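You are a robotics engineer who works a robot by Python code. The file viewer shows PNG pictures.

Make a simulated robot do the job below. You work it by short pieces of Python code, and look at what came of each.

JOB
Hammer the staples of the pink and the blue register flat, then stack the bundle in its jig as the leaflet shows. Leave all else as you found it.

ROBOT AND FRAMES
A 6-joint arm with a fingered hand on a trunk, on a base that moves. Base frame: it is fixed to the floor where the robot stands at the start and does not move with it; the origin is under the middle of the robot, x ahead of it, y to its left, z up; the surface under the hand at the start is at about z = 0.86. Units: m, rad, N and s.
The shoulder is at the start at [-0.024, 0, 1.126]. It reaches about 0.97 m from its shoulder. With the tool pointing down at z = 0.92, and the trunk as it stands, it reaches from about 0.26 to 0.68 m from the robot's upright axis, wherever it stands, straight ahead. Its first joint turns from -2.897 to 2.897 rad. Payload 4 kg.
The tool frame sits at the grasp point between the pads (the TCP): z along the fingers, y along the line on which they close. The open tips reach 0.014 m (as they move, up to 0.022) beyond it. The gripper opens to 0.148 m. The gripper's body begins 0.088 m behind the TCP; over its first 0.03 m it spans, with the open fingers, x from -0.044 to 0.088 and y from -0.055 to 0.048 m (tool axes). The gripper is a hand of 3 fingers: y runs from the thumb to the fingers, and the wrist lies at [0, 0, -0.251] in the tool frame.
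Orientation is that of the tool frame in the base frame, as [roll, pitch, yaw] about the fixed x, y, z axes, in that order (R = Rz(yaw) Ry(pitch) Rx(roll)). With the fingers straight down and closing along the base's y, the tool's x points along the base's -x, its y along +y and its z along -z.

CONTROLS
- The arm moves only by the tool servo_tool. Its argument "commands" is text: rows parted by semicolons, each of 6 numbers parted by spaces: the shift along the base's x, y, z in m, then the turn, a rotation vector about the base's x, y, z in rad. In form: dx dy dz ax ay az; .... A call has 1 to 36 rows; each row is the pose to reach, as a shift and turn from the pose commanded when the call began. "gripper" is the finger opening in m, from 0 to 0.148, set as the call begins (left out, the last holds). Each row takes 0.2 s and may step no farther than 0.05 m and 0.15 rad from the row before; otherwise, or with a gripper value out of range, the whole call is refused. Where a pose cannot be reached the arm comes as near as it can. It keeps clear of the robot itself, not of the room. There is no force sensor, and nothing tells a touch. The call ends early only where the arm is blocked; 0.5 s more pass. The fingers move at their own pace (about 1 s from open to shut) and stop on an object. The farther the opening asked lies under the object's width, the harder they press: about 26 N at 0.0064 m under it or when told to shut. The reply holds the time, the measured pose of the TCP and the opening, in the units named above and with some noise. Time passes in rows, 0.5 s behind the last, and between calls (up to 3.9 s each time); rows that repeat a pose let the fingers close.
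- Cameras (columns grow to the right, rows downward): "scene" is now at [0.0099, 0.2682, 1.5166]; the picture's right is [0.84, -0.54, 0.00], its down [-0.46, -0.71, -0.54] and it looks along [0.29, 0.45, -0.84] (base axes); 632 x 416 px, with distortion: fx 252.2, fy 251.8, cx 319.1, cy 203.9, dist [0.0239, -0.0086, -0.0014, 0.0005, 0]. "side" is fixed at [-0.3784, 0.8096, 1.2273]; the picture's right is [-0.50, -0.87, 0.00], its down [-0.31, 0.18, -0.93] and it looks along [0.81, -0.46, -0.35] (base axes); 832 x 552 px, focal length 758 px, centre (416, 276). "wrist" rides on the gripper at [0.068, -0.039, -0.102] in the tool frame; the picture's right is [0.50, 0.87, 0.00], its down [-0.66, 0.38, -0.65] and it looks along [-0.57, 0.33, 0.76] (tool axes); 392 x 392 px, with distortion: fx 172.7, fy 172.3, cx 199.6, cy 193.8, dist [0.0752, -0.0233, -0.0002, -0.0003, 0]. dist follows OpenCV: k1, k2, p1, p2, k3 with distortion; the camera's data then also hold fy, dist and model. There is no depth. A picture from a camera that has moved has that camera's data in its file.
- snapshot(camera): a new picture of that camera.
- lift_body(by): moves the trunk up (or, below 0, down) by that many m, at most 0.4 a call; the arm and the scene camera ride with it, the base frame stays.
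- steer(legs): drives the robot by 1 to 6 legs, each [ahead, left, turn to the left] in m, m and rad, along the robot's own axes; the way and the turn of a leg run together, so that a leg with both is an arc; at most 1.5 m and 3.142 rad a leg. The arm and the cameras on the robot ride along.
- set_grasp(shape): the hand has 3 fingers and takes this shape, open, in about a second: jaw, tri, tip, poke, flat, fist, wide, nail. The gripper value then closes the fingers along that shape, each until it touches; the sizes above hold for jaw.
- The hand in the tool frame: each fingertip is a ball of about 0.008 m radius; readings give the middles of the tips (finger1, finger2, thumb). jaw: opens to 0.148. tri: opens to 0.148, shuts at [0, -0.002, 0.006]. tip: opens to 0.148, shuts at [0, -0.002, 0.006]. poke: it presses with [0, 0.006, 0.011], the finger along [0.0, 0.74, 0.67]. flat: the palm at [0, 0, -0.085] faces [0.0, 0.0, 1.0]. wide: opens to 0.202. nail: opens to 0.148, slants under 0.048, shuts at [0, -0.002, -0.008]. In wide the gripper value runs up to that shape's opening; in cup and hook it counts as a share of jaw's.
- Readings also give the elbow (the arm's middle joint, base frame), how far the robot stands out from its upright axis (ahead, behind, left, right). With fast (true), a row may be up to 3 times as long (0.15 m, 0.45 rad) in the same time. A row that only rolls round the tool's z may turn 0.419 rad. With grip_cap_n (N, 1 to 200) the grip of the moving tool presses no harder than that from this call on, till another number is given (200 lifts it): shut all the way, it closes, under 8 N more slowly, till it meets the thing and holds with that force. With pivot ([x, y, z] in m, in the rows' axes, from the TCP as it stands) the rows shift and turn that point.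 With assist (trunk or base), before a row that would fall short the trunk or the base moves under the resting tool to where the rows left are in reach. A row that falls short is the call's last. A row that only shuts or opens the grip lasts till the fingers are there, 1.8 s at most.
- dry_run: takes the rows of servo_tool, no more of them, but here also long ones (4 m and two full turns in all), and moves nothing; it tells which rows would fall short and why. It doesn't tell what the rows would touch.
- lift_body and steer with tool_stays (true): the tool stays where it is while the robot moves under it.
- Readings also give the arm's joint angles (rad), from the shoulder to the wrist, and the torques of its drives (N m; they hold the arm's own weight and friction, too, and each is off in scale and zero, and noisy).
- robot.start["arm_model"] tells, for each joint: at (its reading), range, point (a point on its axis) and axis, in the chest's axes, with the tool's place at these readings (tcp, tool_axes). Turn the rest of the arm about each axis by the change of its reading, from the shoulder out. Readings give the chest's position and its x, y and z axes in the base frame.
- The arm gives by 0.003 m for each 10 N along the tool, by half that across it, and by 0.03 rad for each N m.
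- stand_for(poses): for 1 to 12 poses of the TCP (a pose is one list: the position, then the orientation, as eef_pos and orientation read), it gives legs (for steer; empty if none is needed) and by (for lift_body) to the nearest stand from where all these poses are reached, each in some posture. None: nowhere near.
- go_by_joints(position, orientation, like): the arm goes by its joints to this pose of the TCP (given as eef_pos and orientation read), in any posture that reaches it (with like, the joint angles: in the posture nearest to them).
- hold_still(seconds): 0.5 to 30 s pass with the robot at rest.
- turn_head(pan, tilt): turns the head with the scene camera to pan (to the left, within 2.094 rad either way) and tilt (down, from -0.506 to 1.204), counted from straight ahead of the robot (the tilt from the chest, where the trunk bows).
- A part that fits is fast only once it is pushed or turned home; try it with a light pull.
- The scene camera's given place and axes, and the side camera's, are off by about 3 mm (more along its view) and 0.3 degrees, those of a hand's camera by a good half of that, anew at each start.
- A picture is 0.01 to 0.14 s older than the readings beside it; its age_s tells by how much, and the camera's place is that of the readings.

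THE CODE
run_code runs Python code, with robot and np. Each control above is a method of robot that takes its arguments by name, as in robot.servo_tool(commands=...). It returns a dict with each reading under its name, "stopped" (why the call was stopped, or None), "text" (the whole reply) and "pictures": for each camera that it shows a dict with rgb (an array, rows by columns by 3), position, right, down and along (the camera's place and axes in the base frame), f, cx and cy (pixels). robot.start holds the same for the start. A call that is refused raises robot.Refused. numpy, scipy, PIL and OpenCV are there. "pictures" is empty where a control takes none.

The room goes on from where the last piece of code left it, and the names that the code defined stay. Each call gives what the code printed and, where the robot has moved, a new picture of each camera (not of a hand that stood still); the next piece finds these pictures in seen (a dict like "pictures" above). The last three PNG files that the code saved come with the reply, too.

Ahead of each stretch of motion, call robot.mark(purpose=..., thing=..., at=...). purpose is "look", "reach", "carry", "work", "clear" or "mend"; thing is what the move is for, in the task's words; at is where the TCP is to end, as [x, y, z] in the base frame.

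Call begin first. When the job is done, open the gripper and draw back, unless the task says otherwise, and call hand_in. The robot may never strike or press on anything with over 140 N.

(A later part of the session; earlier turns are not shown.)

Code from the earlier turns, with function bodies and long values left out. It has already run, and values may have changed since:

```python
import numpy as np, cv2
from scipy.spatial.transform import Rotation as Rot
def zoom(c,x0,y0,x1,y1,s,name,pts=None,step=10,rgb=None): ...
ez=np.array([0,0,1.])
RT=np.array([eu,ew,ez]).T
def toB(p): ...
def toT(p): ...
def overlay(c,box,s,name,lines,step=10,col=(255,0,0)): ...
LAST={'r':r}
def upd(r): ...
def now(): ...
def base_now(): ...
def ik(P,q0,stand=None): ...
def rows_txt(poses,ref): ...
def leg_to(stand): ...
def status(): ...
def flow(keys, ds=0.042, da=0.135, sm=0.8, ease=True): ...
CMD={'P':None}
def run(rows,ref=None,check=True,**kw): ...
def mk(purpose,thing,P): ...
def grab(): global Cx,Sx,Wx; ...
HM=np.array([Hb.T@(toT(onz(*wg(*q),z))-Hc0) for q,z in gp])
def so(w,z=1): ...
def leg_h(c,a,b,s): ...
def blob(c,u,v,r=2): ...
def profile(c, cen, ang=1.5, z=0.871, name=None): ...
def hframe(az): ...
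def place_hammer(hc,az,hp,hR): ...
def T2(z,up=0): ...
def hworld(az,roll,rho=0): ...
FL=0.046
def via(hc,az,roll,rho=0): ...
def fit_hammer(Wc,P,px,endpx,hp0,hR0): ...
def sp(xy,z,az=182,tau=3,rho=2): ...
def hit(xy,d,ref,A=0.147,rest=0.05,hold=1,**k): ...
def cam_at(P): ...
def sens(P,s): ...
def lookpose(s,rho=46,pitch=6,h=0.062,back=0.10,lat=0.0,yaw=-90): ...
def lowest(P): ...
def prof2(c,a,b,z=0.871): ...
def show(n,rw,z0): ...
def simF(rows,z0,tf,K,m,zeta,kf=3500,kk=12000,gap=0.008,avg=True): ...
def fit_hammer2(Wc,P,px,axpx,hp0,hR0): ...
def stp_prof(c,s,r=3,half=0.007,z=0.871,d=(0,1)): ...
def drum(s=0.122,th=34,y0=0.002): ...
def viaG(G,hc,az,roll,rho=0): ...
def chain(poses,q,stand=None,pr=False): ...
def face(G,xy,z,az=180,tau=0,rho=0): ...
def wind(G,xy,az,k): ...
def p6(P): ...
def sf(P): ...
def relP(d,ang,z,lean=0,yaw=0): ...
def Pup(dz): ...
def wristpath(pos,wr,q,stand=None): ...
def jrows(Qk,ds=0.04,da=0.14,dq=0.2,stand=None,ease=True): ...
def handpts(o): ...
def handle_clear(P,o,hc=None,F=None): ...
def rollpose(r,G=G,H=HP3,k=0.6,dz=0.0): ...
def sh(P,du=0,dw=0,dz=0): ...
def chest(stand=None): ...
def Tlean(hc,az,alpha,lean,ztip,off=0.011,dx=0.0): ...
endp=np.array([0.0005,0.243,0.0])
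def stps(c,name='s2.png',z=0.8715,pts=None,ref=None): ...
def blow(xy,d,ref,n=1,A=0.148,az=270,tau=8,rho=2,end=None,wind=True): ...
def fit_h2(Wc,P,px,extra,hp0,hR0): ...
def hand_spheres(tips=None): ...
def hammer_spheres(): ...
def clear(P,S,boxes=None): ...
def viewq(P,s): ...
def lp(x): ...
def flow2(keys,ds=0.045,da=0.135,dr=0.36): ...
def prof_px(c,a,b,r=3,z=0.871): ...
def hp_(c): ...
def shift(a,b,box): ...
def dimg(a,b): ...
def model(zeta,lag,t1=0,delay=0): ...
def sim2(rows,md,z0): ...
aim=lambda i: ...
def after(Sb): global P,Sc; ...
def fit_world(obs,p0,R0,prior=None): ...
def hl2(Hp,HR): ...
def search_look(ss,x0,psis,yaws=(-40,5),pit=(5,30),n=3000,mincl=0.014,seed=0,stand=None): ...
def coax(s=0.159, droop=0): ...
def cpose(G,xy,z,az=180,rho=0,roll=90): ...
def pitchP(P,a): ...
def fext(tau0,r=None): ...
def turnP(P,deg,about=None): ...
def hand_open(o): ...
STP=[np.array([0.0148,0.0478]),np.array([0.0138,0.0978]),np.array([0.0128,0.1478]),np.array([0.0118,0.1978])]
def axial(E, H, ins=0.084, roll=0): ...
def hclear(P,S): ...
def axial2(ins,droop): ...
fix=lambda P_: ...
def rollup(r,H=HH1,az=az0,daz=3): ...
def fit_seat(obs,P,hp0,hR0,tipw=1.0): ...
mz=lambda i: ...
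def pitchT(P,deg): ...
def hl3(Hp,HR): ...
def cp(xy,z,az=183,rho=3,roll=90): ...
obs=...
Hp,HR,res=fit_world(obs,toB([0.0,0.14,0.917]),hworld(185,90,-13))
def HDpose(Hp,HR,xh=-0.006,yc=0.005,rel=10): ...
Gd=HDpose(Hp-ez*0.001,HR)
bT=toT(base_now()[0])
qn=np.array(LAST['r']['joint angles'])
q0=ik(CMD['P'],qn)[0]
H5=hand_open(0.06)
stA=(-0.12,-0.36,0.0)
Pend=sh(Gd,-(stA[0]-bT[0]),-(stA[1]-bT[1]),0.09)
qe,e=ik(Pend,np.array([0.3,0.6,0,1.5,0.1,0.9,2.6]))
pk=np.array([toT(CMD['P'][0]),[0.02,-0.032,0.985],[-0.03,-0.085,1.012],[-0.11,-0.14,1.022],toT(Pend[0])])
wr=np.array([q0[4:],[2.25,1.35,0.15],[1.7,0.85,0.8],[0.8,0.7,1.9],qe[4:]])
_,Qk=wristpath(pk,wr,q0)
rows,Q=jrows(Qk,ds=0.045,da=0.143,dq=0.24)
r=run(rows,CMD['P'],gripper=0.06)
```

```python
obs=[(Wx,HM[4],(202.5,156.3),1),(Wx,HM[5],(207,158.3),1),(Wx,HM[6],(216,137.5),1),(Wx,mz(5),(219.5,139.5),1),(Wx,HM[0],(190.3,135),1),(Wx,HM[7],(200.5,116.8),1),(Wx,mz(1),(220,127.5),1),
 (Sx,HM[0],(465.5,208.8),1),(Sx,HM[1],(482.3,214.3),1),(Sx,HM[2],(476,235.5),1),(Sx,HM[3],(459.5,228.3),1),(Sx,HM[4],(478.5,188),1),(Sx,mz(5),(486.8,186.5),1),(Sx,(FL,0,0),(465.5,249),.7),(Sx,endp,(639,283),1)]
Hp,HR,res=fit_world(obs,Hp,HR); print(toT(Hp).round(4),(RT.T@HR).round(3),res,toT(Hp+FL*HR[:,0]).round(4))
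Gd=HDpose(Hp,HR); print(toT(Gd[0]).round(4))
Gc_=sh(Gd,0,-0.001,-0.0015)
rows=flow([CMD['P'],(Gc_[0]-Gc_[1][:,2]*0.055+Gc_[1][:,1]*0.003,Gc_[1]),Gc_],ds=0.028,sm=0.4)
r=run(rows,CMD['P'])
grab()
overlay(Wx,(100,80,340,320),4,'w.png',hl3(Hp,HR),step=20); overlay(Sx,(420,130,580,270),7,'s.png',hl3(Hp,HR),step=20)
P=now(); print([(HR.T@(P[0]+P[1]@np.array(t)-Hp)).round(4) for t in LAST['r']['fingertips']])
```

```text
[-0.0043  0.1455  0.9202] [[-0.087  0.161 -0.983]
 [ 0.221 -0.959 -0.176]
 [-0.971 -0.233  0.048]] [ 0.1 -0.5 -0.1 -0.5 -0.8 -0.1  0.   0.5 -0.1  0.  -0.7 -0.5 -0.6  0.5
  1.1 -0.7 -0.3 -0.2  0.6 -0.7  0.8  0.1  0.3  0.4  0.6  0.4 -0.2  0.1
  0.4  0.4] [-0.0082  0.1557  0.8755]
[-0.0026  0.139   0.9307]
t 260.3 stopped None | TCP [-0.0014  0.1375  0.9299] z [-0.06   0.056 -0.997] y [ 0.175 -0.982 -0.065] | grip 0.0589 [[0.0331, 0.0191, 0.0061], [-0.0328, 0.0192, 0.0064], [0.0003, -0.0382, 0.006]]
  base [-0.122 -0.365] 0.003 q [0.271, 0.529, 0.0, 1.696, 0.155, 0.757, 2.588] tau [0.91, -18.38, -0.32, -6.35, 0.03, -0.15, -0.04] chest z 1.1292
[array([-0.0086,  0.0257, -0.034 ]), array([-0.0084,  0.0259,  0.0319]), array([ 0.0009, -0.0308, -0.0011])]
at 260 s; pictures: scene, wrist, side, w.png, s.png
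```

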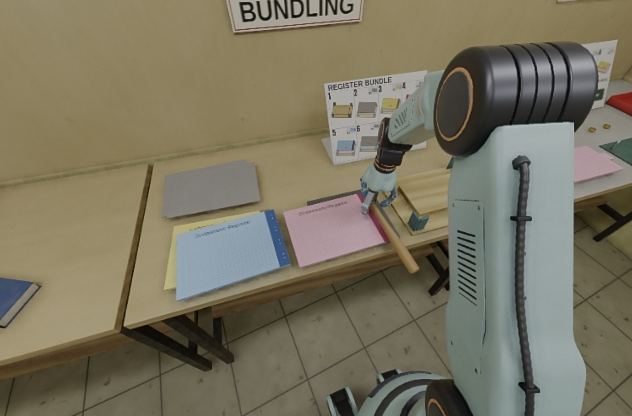

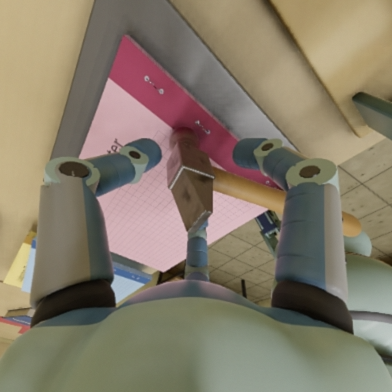

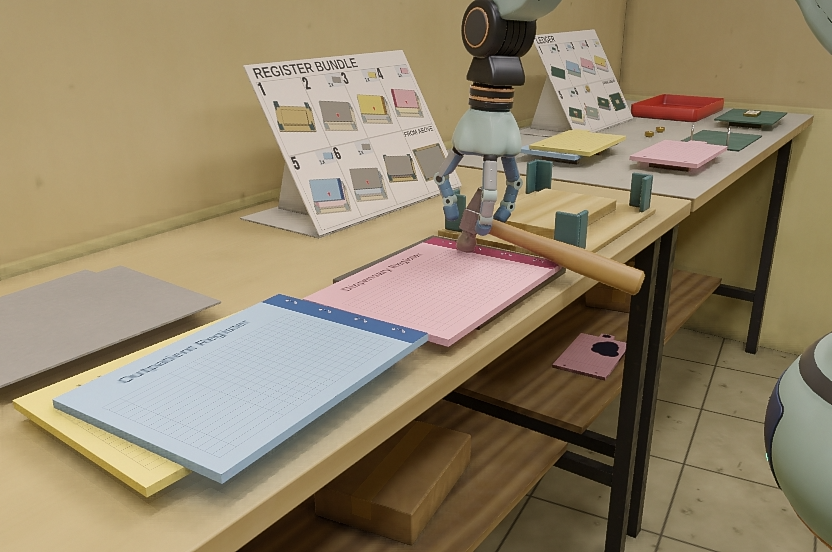

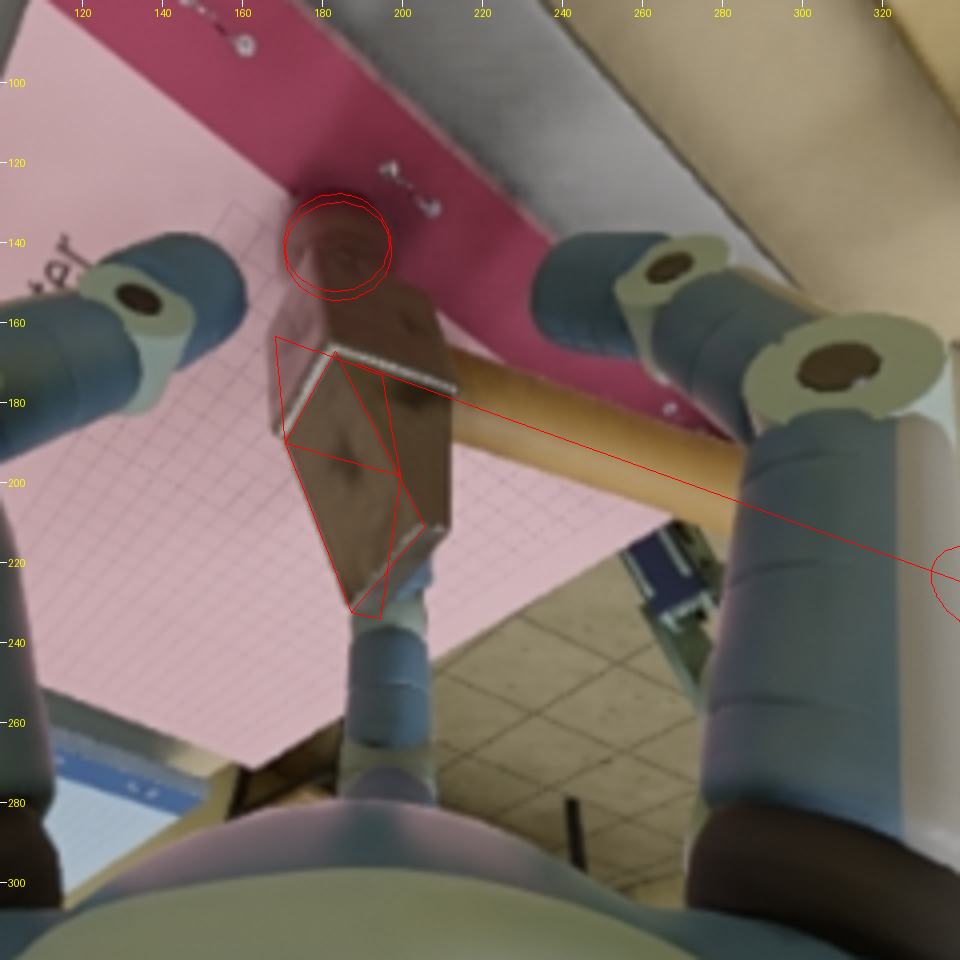

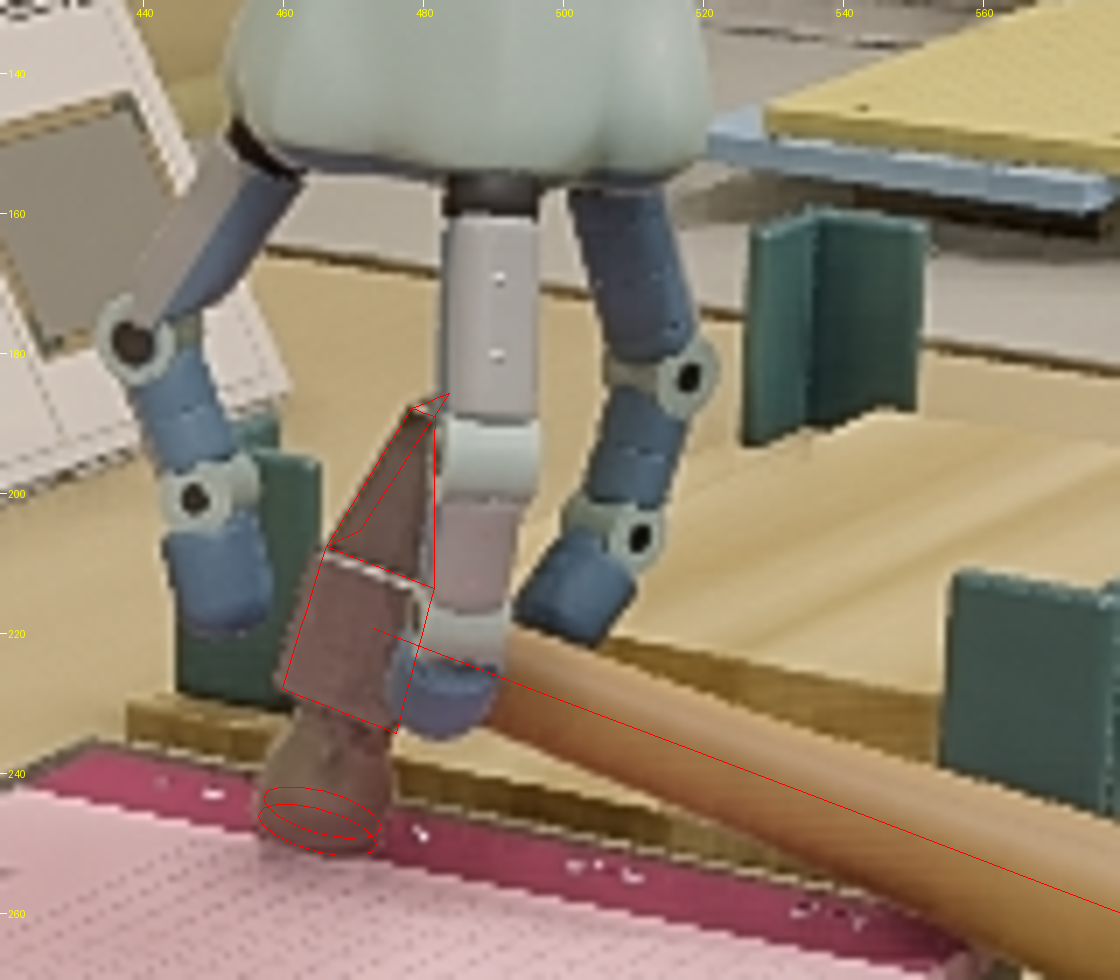

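```python
G1=(CMD['P'][0]-CMD['P'][1][:,1]*0.003-CMD['P'][1][:,0]*0.001,CMD['P'][1])
r=run([G1,G1,G1,G1],CMD['P'],gripper=0.018)
grab(); zoom(Wx,100,80,340,320,4,'w0.png',step=20)
r=run([sh(G1,0,0,z) for z in (0.003,0.009,0.016,0.02)],G1)
grab()
zoom(Wx,100,80,380,320,4,'w.png',step=20); zoom(Sx,420,120,680,310,5,'s.png',step=20)
```

```text
t 262.2 stopped None | TCP [-0.004   0.1391  0.9312] z [-0.06   0.056 -0.997] y [ 0.175 -0.982 -0.065] | grip 0.0319 [[0.0172, 0.0097, 0.0024], [-0.0183, 0.0079, 0.0034], [-0.0006, -0.0169, 0.0031]]
  base [-0.122 -0.365] 0.003 q [0.267, 0.531, 0.0, 1.691, 0.154, 0.761, 2.594] tau [0.89, -19.52, -0.28, -7.1, 0.07, -0.11, -0.04] chest z 1.1292
t 264.2 stopped None | TCP [-0.003   0.1385  0.9502] z [-0.058  0.054 -0.997] y [ 0.176 -0.982 -0.063] | grip 0.0305 [[0.0171, 0.0101, 0.0039], [-0.0171, 0.0093, 0.0046], [0.001, -0.014, 0.0022]]
  base [-0.122 -0.365] 0.003 q [0.269, 0.499, 0.0, 1.682, 0.15, 0.799, 2.599] tau [1.13, -19.46, -0.32, -7.8, 0.12, -0.18, -0.06] chest z 1.1292
at 264 s; pictures: scene, wrist, side, w0.png, w.png, s.png
```

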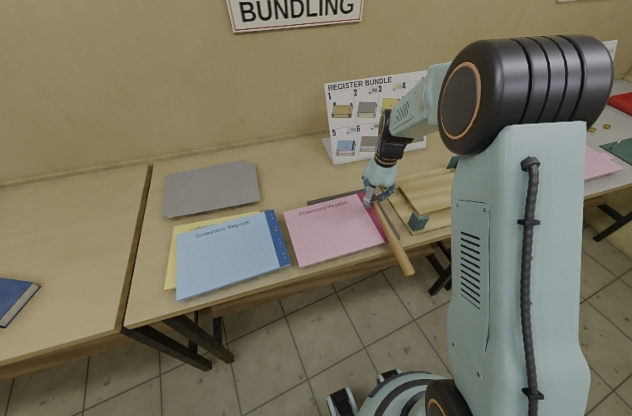

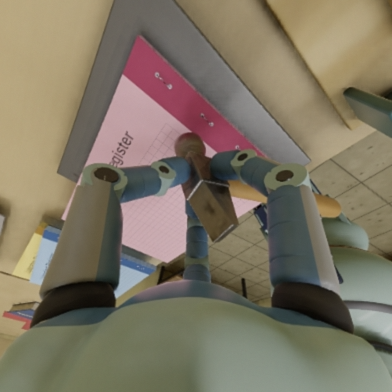

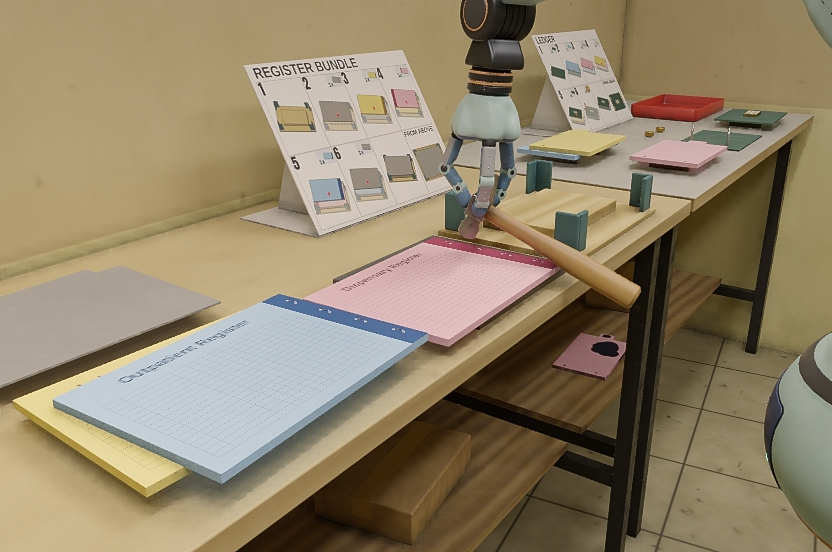

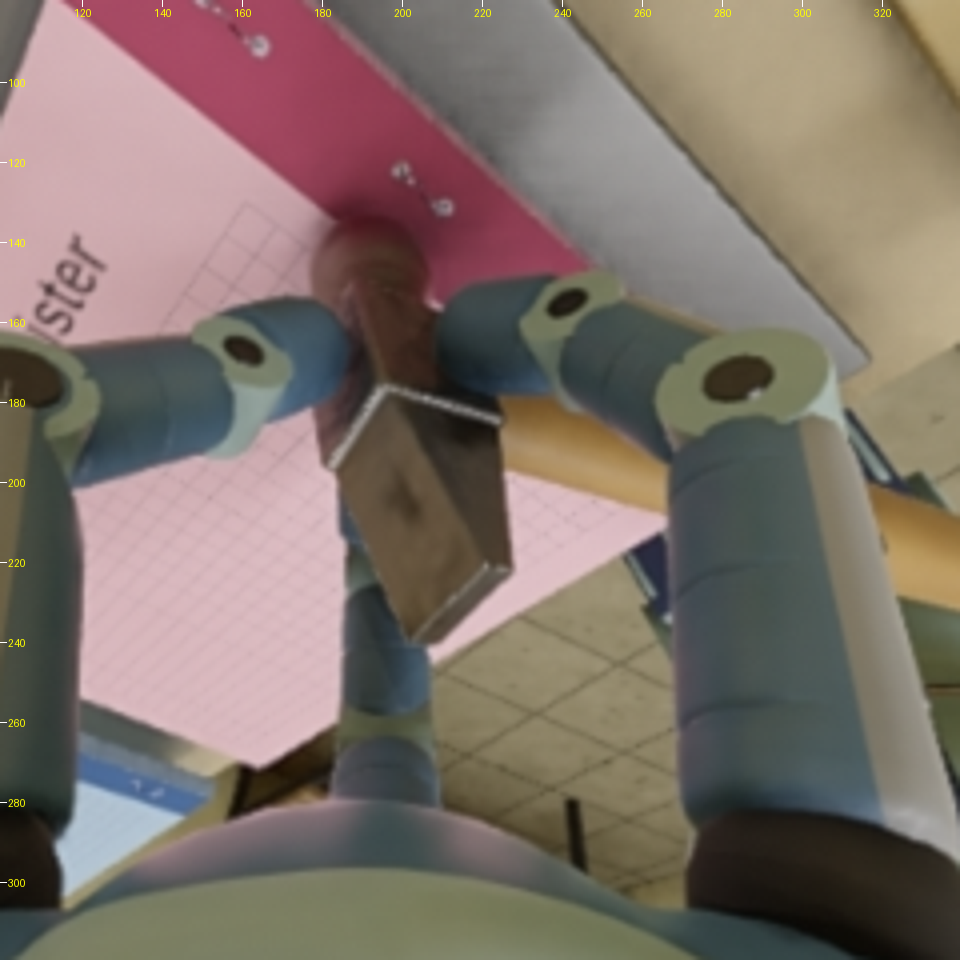

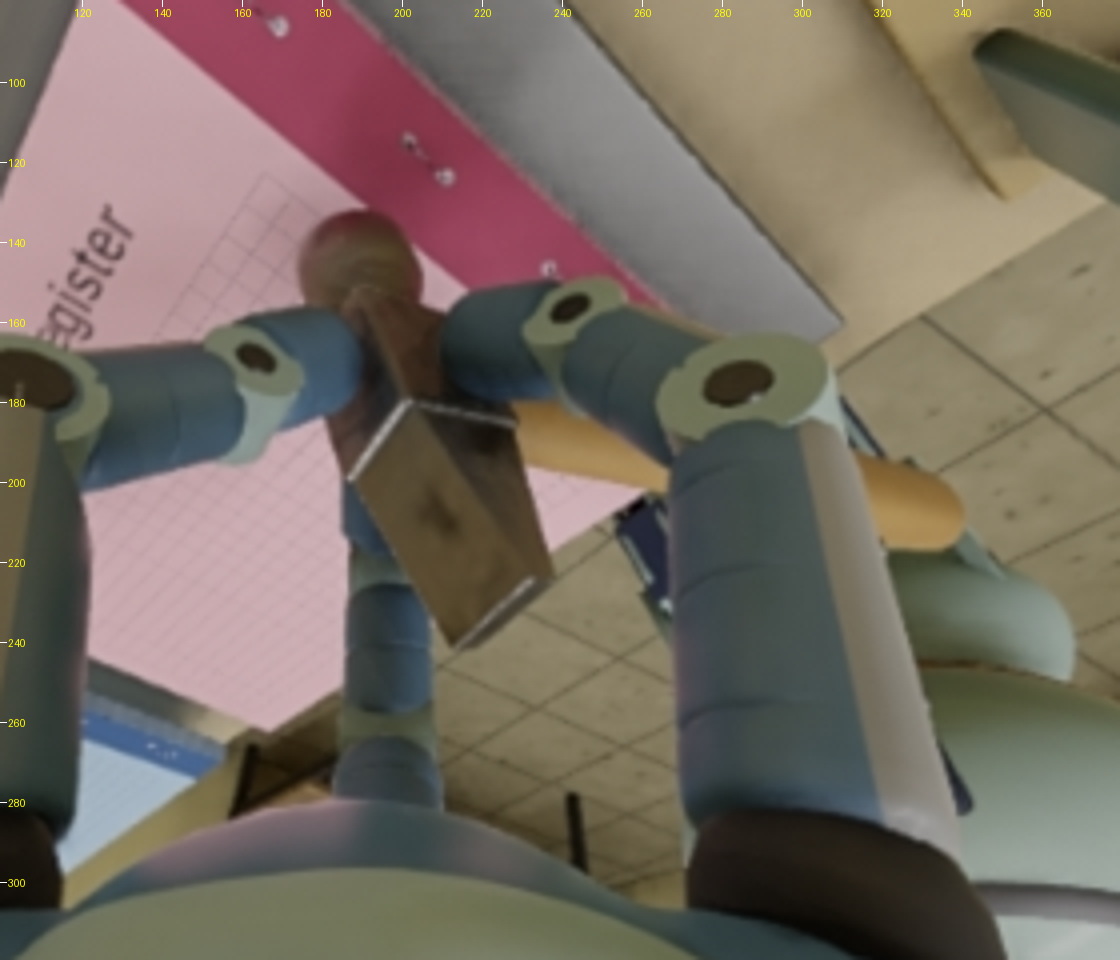

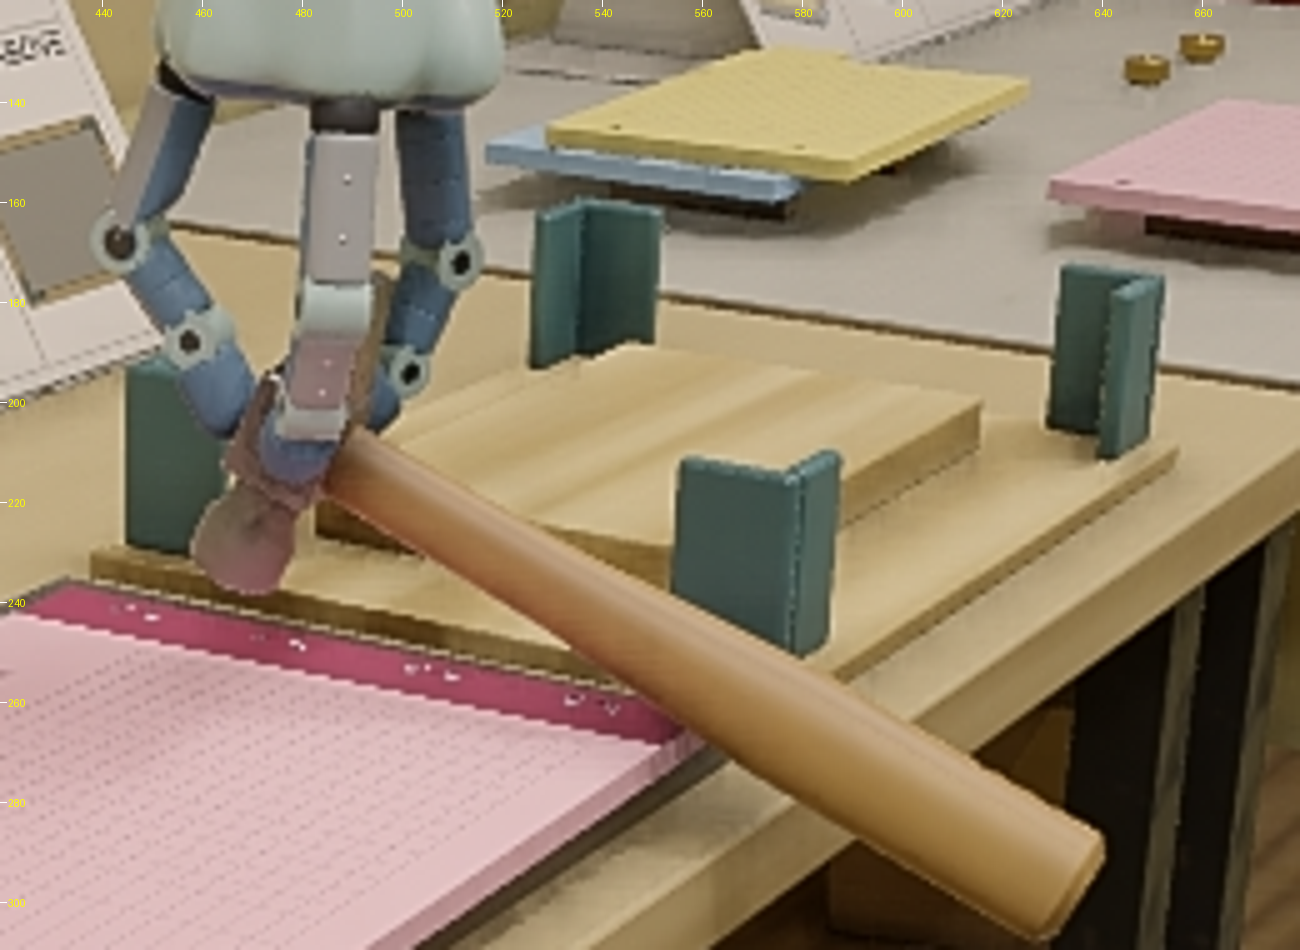

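```python
P=now()
def fitHD(px,extra,P,hp0,hR0):
    # px: peen outer far, peen outer near, peen handle near, block outer far, block outer near, block handle near, face
    M=[HM[4],HM[6],mz(5),HM[0],HM[7],mz(1),(FL,0,0)]
    obs=[(Wx,m,q,1 if i<6 else .6) for i,(m,q) in enumerate(zip(M,px)) if q is not None]+extra
    return fit_seat(obs,P,hp0,hR0,0)
hp1,hR1,res=fitHD([(213.8,242.5),(233.8,224.3),(238,224.3),(187.5,200),(202,180.5),(229,186.3),(190,147)],[(Wx,endp,(334,206),.4),(Sx,endp,(635,297),.5),(Sx,(FL,0,0),(468,233.6),.7)],P,G1[1].T@(Hp-G1[0]),G1[1].T@HR)
print(hp1.round(4),hR1.round(3),res); hp,hR=hp1,hR1
print('face',toT(P[0]+P[1]@(hp+FL*hR[:,0])).round(4),(RT.T@P[1]@hR).round(3))
print([(hR.T@(np.array(t)-hp)).round(4) for t in LAST['r']['fingertips']])
for t in (0.12,0.135,0.15): print(toT(P[0]+P[1]@(hp+t*hR[:,1]+0.014*hR[:,0])).round(4))
L=hl3(P[0]+P[1]@hp,P[1]@hR); overlay(Wx,(100,80,380,320),4,'w.png',L,step=20); overlay(Sx,(420,120,680,310),5,'s.png',L,step=20)
```

```text
[-0.0024  0.003   0.0096] [[ 0.013  0.016 -1.   ]
 [-0.331  0.944  0.011]
 [ 0.944  0.331  0.018]] [-0.4 -0.5 -0.9 -0.6  1.1  0.7  1.2  1.1 -0.2 -0.3  0.3  0.5 -1.2 -1.4
 -0.4  0.3  0.3 -0.6 -1.1  0.8  0.   0.  -0. ]
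face [-0.01    0.153   0.8982] [[-0.1    0.162 -0.982]
 [ 0.378 -0.906 -0.188]
 [-0.92  -0.39   0.03 ]]
[array([-0.0075,  0.0051, -0.0195]), array([-0.007 ,  0.0041,  0.0147]), array([-0.0013, -0.0184, -0.0037])]
[0.0127 0.0322 0.8808]
[0.0151 0.0186 0.875 ]
[0.0175 0.005  0.8691]
at 264 s; pictures: w.png, s.png
```

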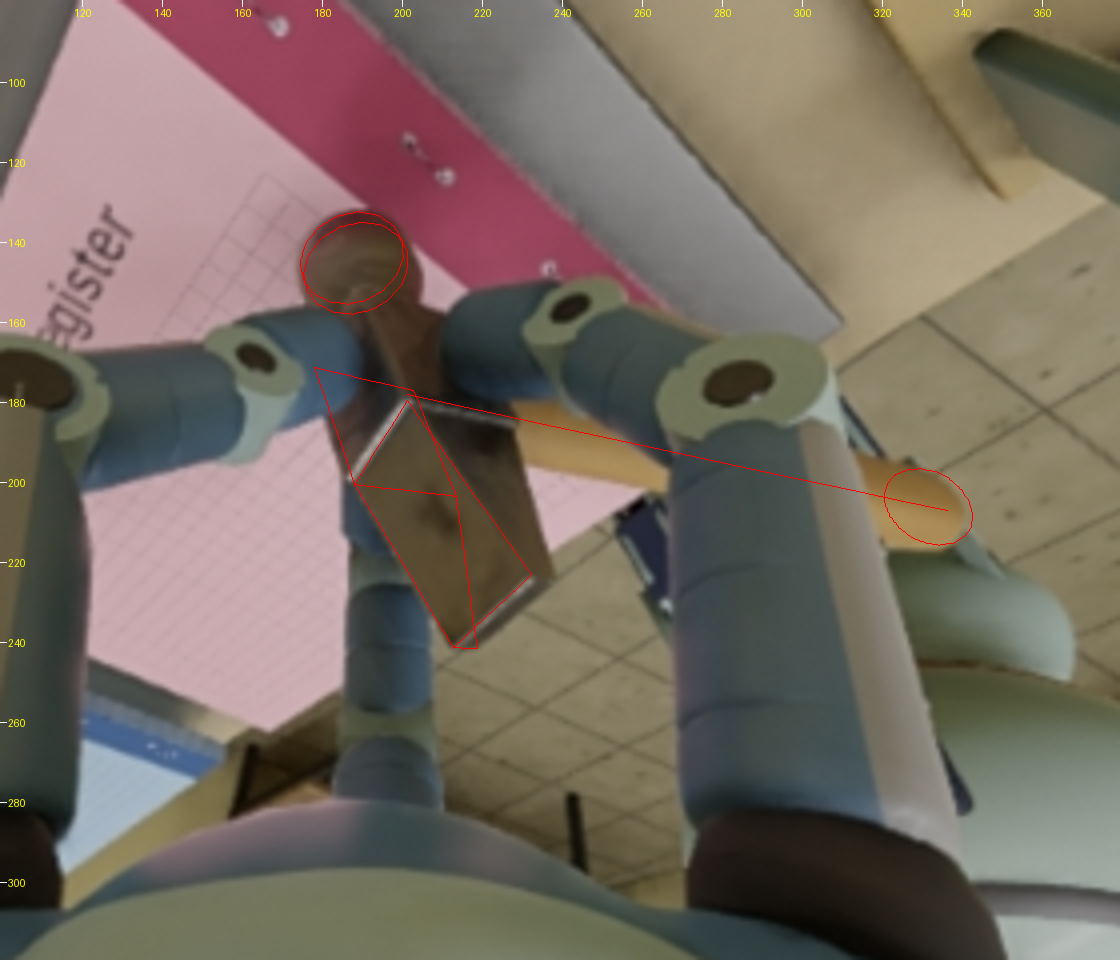

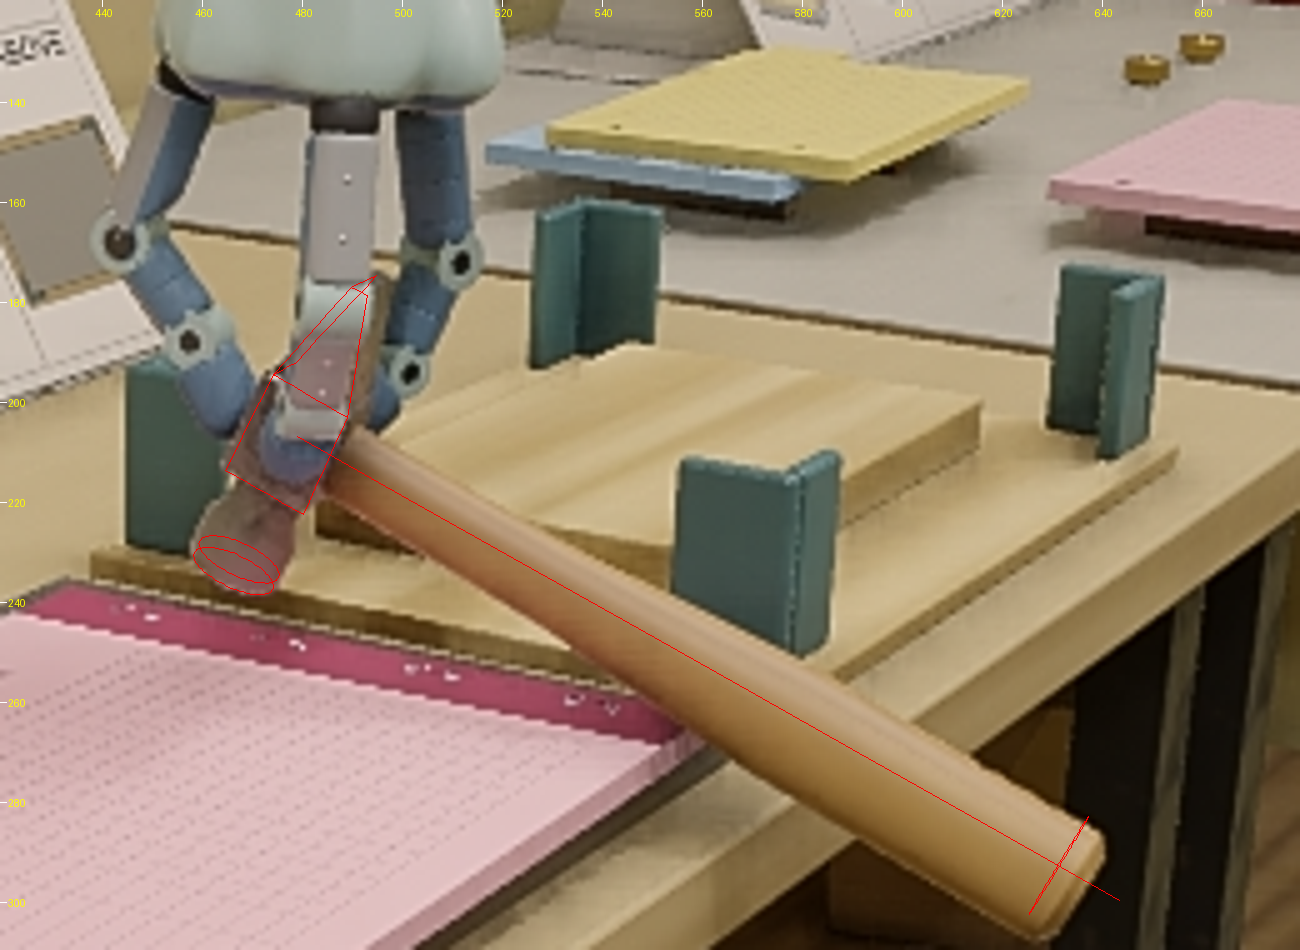

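```python
P0_=CMD['P']
def tiltH(P,deg):
    c=P[0]+P[1]@np.array([0,0.0095,0.004]); R=P[1]@Rot.from_rotvec([np.radians(deg),0,0]).as_matrix(); return c-R@np.array([0,0.0095,0.004]),R
print((RT.T@tiltH(P0_,-10)[1]@hR).round(2))
rows=[sh(tiltH(P0_,-a),0,0,z) for a,z in ((3,0),(9,0.001),(16,0.002),(23,0.003),(28,0.004),(30,0.004))]
print(chain(rows,np.array(LAST['r']['joint angles']))[0][-1].round(2))
r=run(rows,P0_)
grab(); P=now()
L=hl3(P[0]+P[1]@hp,P[1]@hR); overlay(Wx,(100,80,380,320),4,'w.png',L,step=20); overlay(Sx,(420,120,680,310),5,'s.png',L,step=20)
```

```text
[[-0.07  0.18 -0.98]
 [ 0.21 -0.96 -0.19]
 [-0.97 -0.22  0.03]]
[ 0.18  0.83  0.    1.11 -0.09  1.52  2.8 ]
t 265.8 stopped None | TCP [-0.0041  0.1413  0.9482] z [ 0.032 -0.44  -0.897] y [ 0.176 -0.881  0.439] | grip 0.031 [[0.0163, 0.0086, 0.0037], [-0.015, 0.0093, 0.0046], [0.0005, -0.0126, 0.001]]
  base [-0.122 -0.365] 0.003 q [0.18, 0.829, 0.0, 1.117, -0.087, 1.508, 2.805] tau [0.86, -24.18, -0.23, -8.0, -0.31, 1.18, -0.02] chest z 1.1292
at 266 s; pictures: scene, wrist, side, w.png, s.png
```

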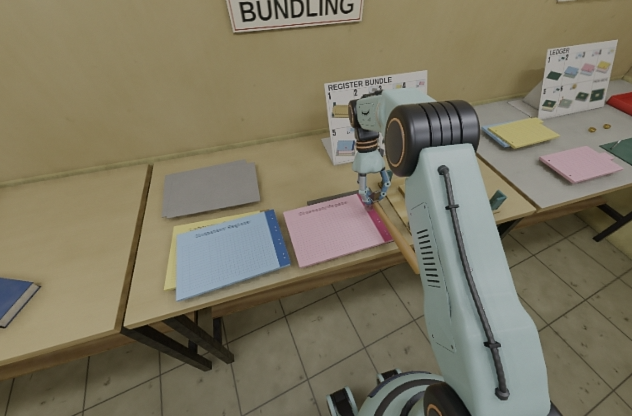

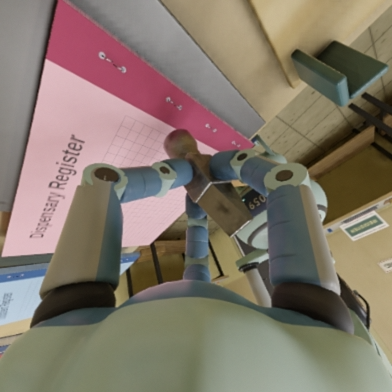

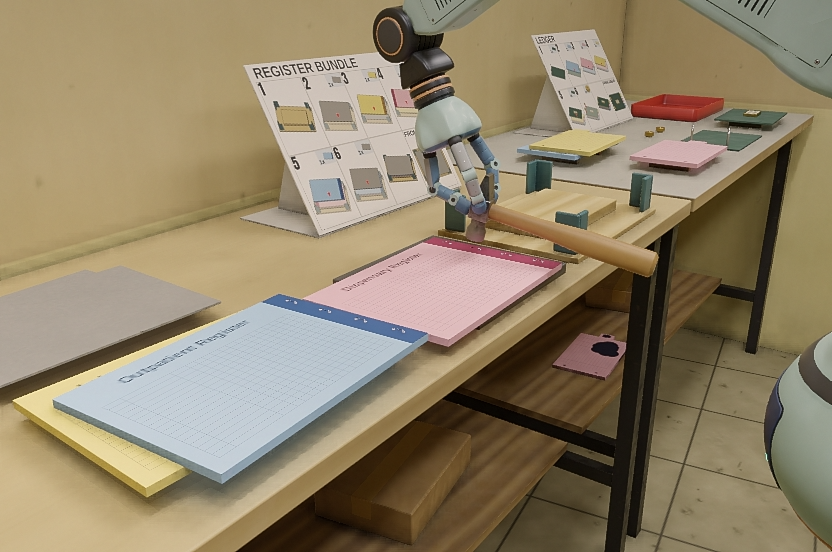

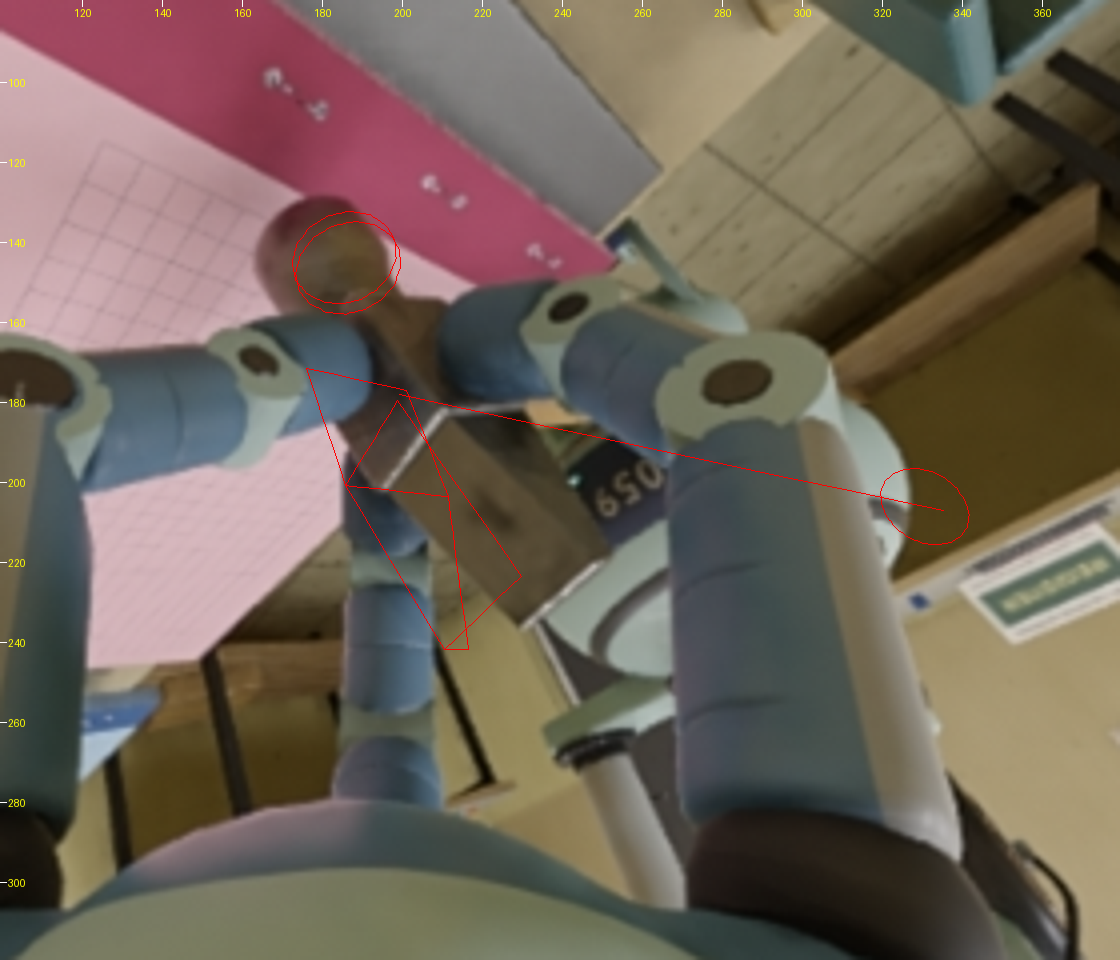

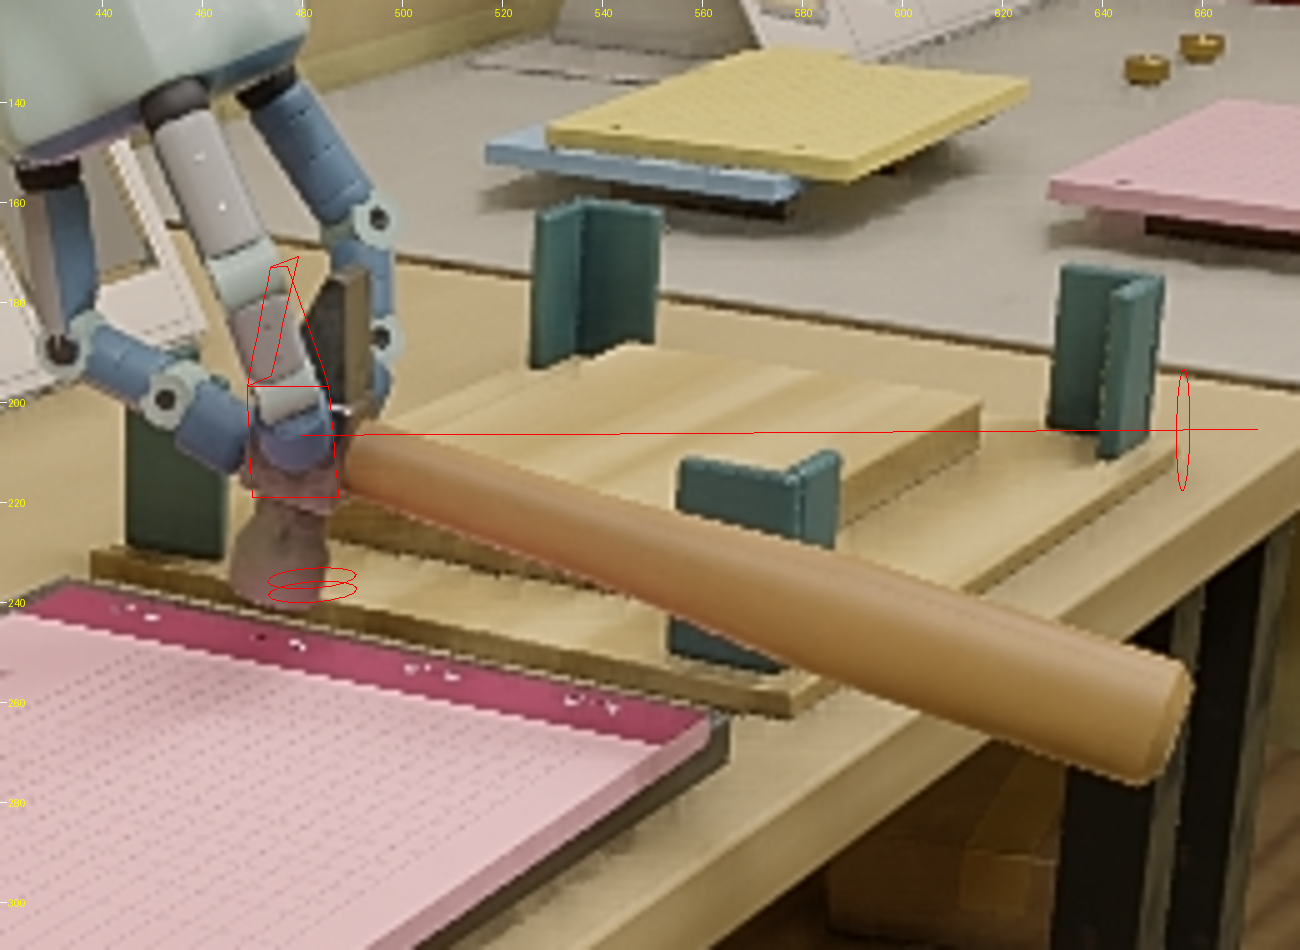

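```python
hp1,hR1,res=fitHD([(231,236.8),(250.5,220),(253.5,216.5),(195.5,202),(211.3,181.8),(231.5,181.8),(179.5,143.5)],[(Sx,endp,(654,264.5),.6),(Sx,(FL,0,0),(475.5,238),.7),(Sx,mz(5),(494,172.5),.7)],P,hp,Rot.from_rotvec([0.33,0,0]).as_matrix()@hR)
print(hp1.round(4),hR1.round(3),res); hp,hR=hp1,hR1
print('face',toT(P[0]+P[1]@(hp+FL*hR[:,0])).round(4),(RT.T@P[1]@hR).round(3))
print([(hR.T@(np.array(t)-hp)).round(4) for t in LAST['r']['fingertips']])
L=hl3(P[0]+P[1]@hp,P[1]@hR); overlay(Wx,(100,80,380,320),4,'w.png',L,step=20); overlay(Sx,(420,120,680,310),5,'s.png',L,step=20)
qn=np.array(LAST['r']['joint angles'])
for az in (190,230,270,300):
    for s in (STP[0],STP[3]):
        g=np.array([0.2,0.7,0,1.4,0,1.3,2.8-np.radians(az-190)])
        print(az,*[str(ik(cp(s,z,az,2),g)[0][[0,1,3,4,5,6]].round(2))+('' if ik(cp(s,z,az,2),g)[1]<2e-3 else 'X') for z in (0.81,0.873,1.11)])
```

```text
[-0.0016  0.0053  0.012 ] [[-0.018 -0.04  -0.999]
 [-0.589  0.808 -0.022]
 [ 0.808  0.588 -0.038]] [-0.8  0.2 -0.3 -1.5  0.8  1.7  1.3  0.4 -0.2 -0.4  0.1  0.4 -2.1 -0.9
  0.  -0.6  0.1  0.5  1.   0.9  0.   0.  -0. ]
face [-0.0088  0.1384  0.8946] [[-0.095  0.122 -0.988]
 [ 0.16  -0.978 -0.136]
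 [-0.982 -0.171  0.073]]
[array([-0.009 , -0.0029, -0.0177]), array([-0.0081, -0.0006,  0.0136]), array([ 0.0016, -0.021 , -0.0013])]
190 [ 0.17  0.9   1.35 -0.23  1.39  2.88] [ 0.17  0.79  1.37 -0.23  1.48  2.85] [ 0.18  0.53  1.12 -0.25  1.96  2.73]
190 [ 0.13  1.42  0.21 -0.23  1.96  2.77]X [ 0.13  1.3   0.27 -0.24  2.01  2.76]X [ 0.14  0.8   0.66 -0.26  2.01  2.71]X
230 [ 0.01  0.76  1.67 -0.6   1.09  2.65] [ 0.01  0.64  1.69 -0.57  1.18  2.58] [ 0.01  0.32  1.47 -0.52  1.64  2.3 ]
230 [ 0.01  1.13  0.83 -0.52  1.49  2.4 ] [ 0.01  1.03  0.86 -0.52  1.56  2.36] [ 0.01  0.88  0.47 -0.58  2.01  2.07]X
270 [-0.06  0.61  2.07 -1.19  0.74  2.68] [-0.07  0.46  2.09 -1.06  0.8   2.5 ] [-0.07  0.04  1.88 -0.73  1.21  1.92]
270 [-0.05  0.84  1.49 -0.91  0.91  2.25] [-0.05  0.72  1.51 -0.85  0.98  2.16] [-0.06  0.44  1.28 -0.69  1.35  1.77]
300 [-0.    0.53  2.35 -1.99  0.6   2.97] [-0.    0.34  2.37 -1.74  0.55  2.67] [-0.   -0.17  2.13 -0.79  0.81  1.51]
300 [-0.01  0.7   1.84 -1.45  0.55  2.34] [-0.01  0.56  1.85 -1.27  0.57  2.13] [-0.01  0.21  1.64 -0.73  0.9   1.42]
at 266 s; pictures: w.png, s.png
```

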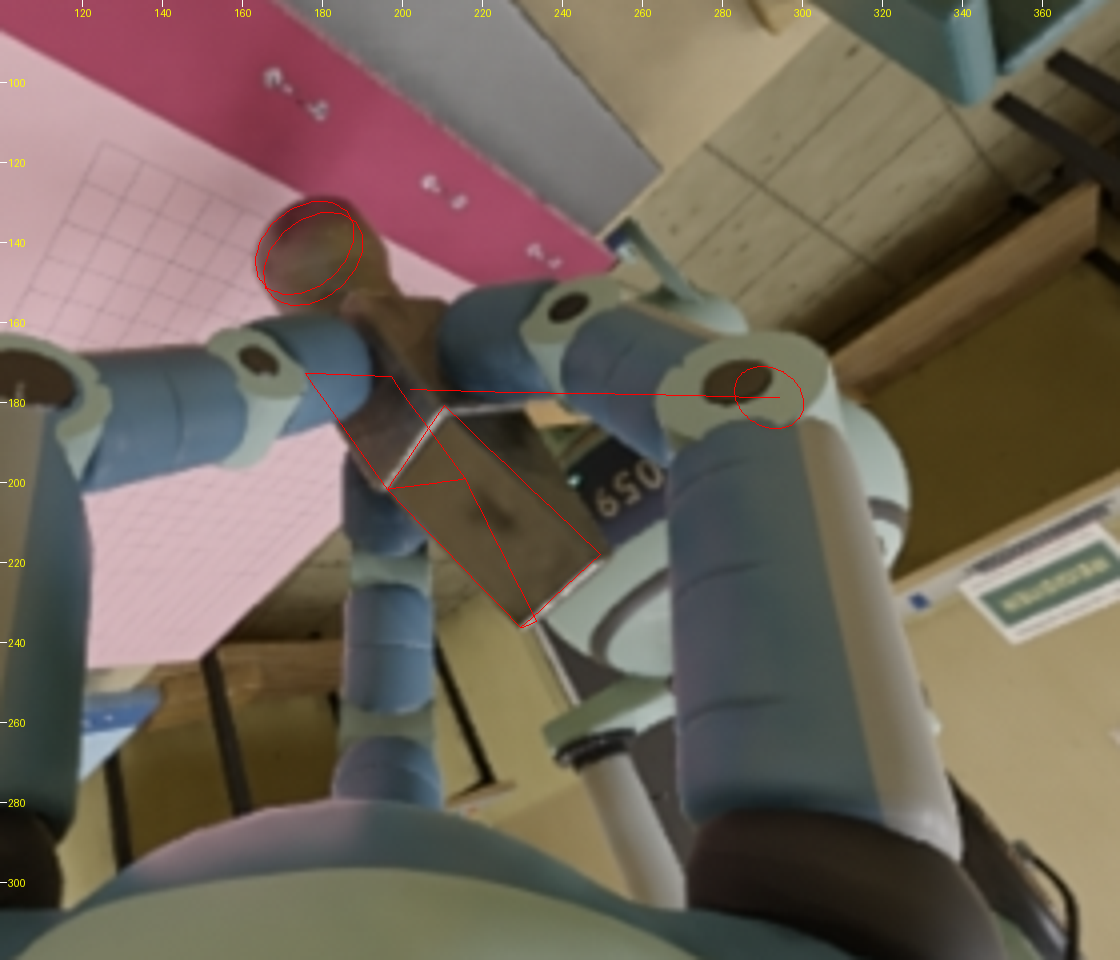

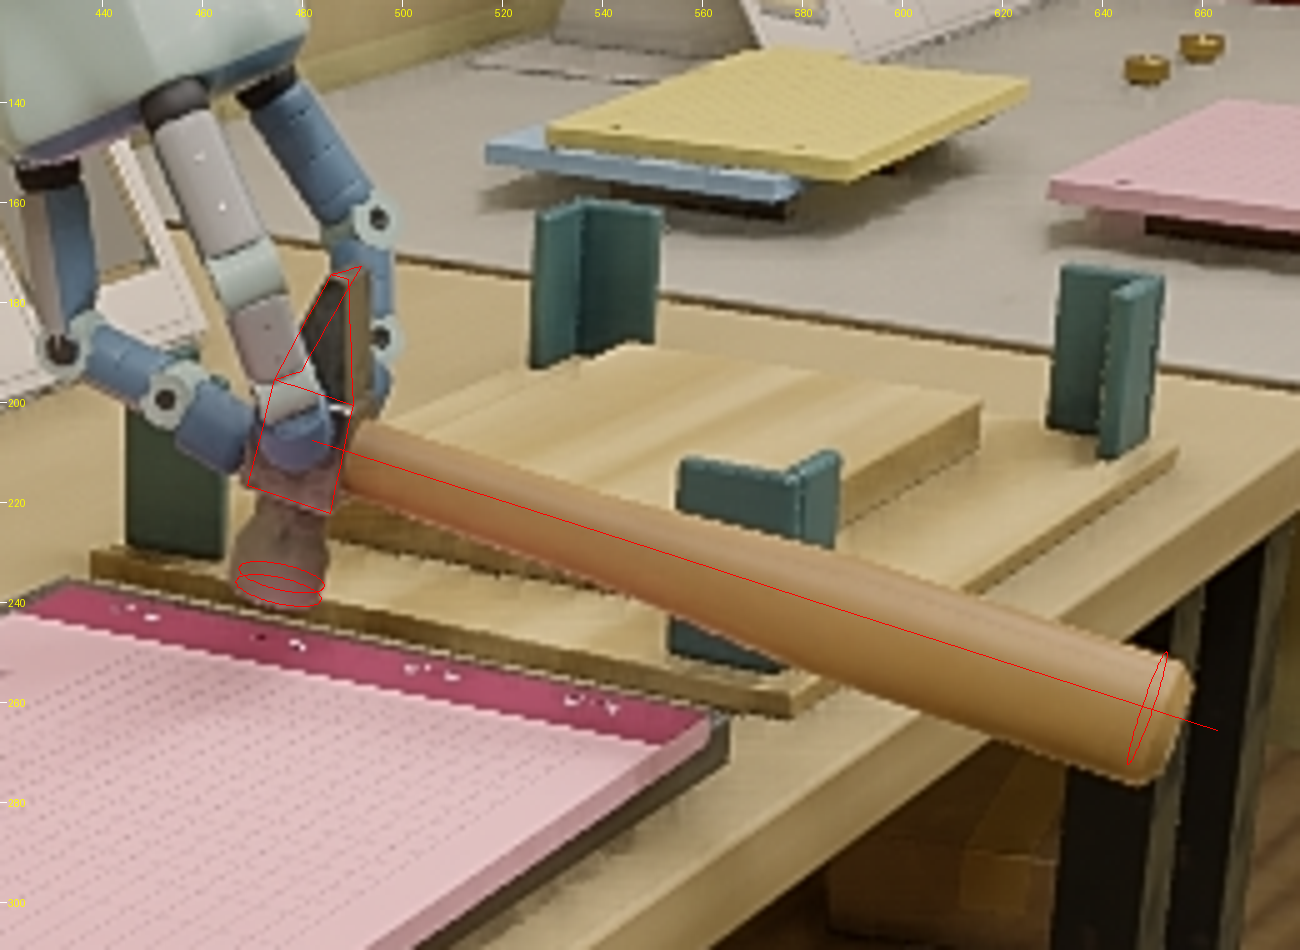

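```python
Ph=cp(STP[2],0.905,270,3)
rows=flow([CMD['P'],cp([-0.008,0.14],0.915,192,0),cp([0.0,0.145],0.925,235,4),Ph],ds=0.03,da=0.13,sm=0.6)
Q,e=chain(rows,qn); print(len(rows),e,Q[-1].round(2),[clear(p,hammer_spheres()[:12])[0][0] for p in rows])
mk('carry','hammer to the staple of the pink register',Ph)
r=run(rows,CMD['P'])
grab(); P=now()
L=hl3(P[0]+P[1]@hp,P[1]@hR); overlay(Wx,(60,40,340,280),4,'w.png',L,step=20); overlay(Sx,(400,110,660,300),5,'s.png',L,step=20)
```

```text
13 5.6447586638253e-07 [-0.06  0.57  0.    1.72 -0.89  0.96  2.23] [0.0482, 0.0712, 0.0645, 0.0527, 0.0443, 0.043, 0.045, 0.0446, 0.0436, 0.0463, 0.053, 0.0623, 0.066]
t 268.9 stopped None | TCP [-3.000e-04  1.499e-01  9.563e-01] z [ 0.621  0.033 -0.783] y [0.782 0.024 0.622] | grip 0.0303 [[0.0163, 0.0086, 0.0037], [-0.0165, 0.0093, 0.0033], [-0.0003, -0.0148, 0.0019]]
  base [-0.122 -0.365] 0.003 q [-0.059, 0.569, 0.0, 1.707, -0.876, 0.96, 2.206] tau [-0.27, -20.66, -0.09, -7.53, -1.2, 0.82, 0.0] chest z 1.1292
at 269 s; pictures: scene, wrist, side, w.png, s.png
```

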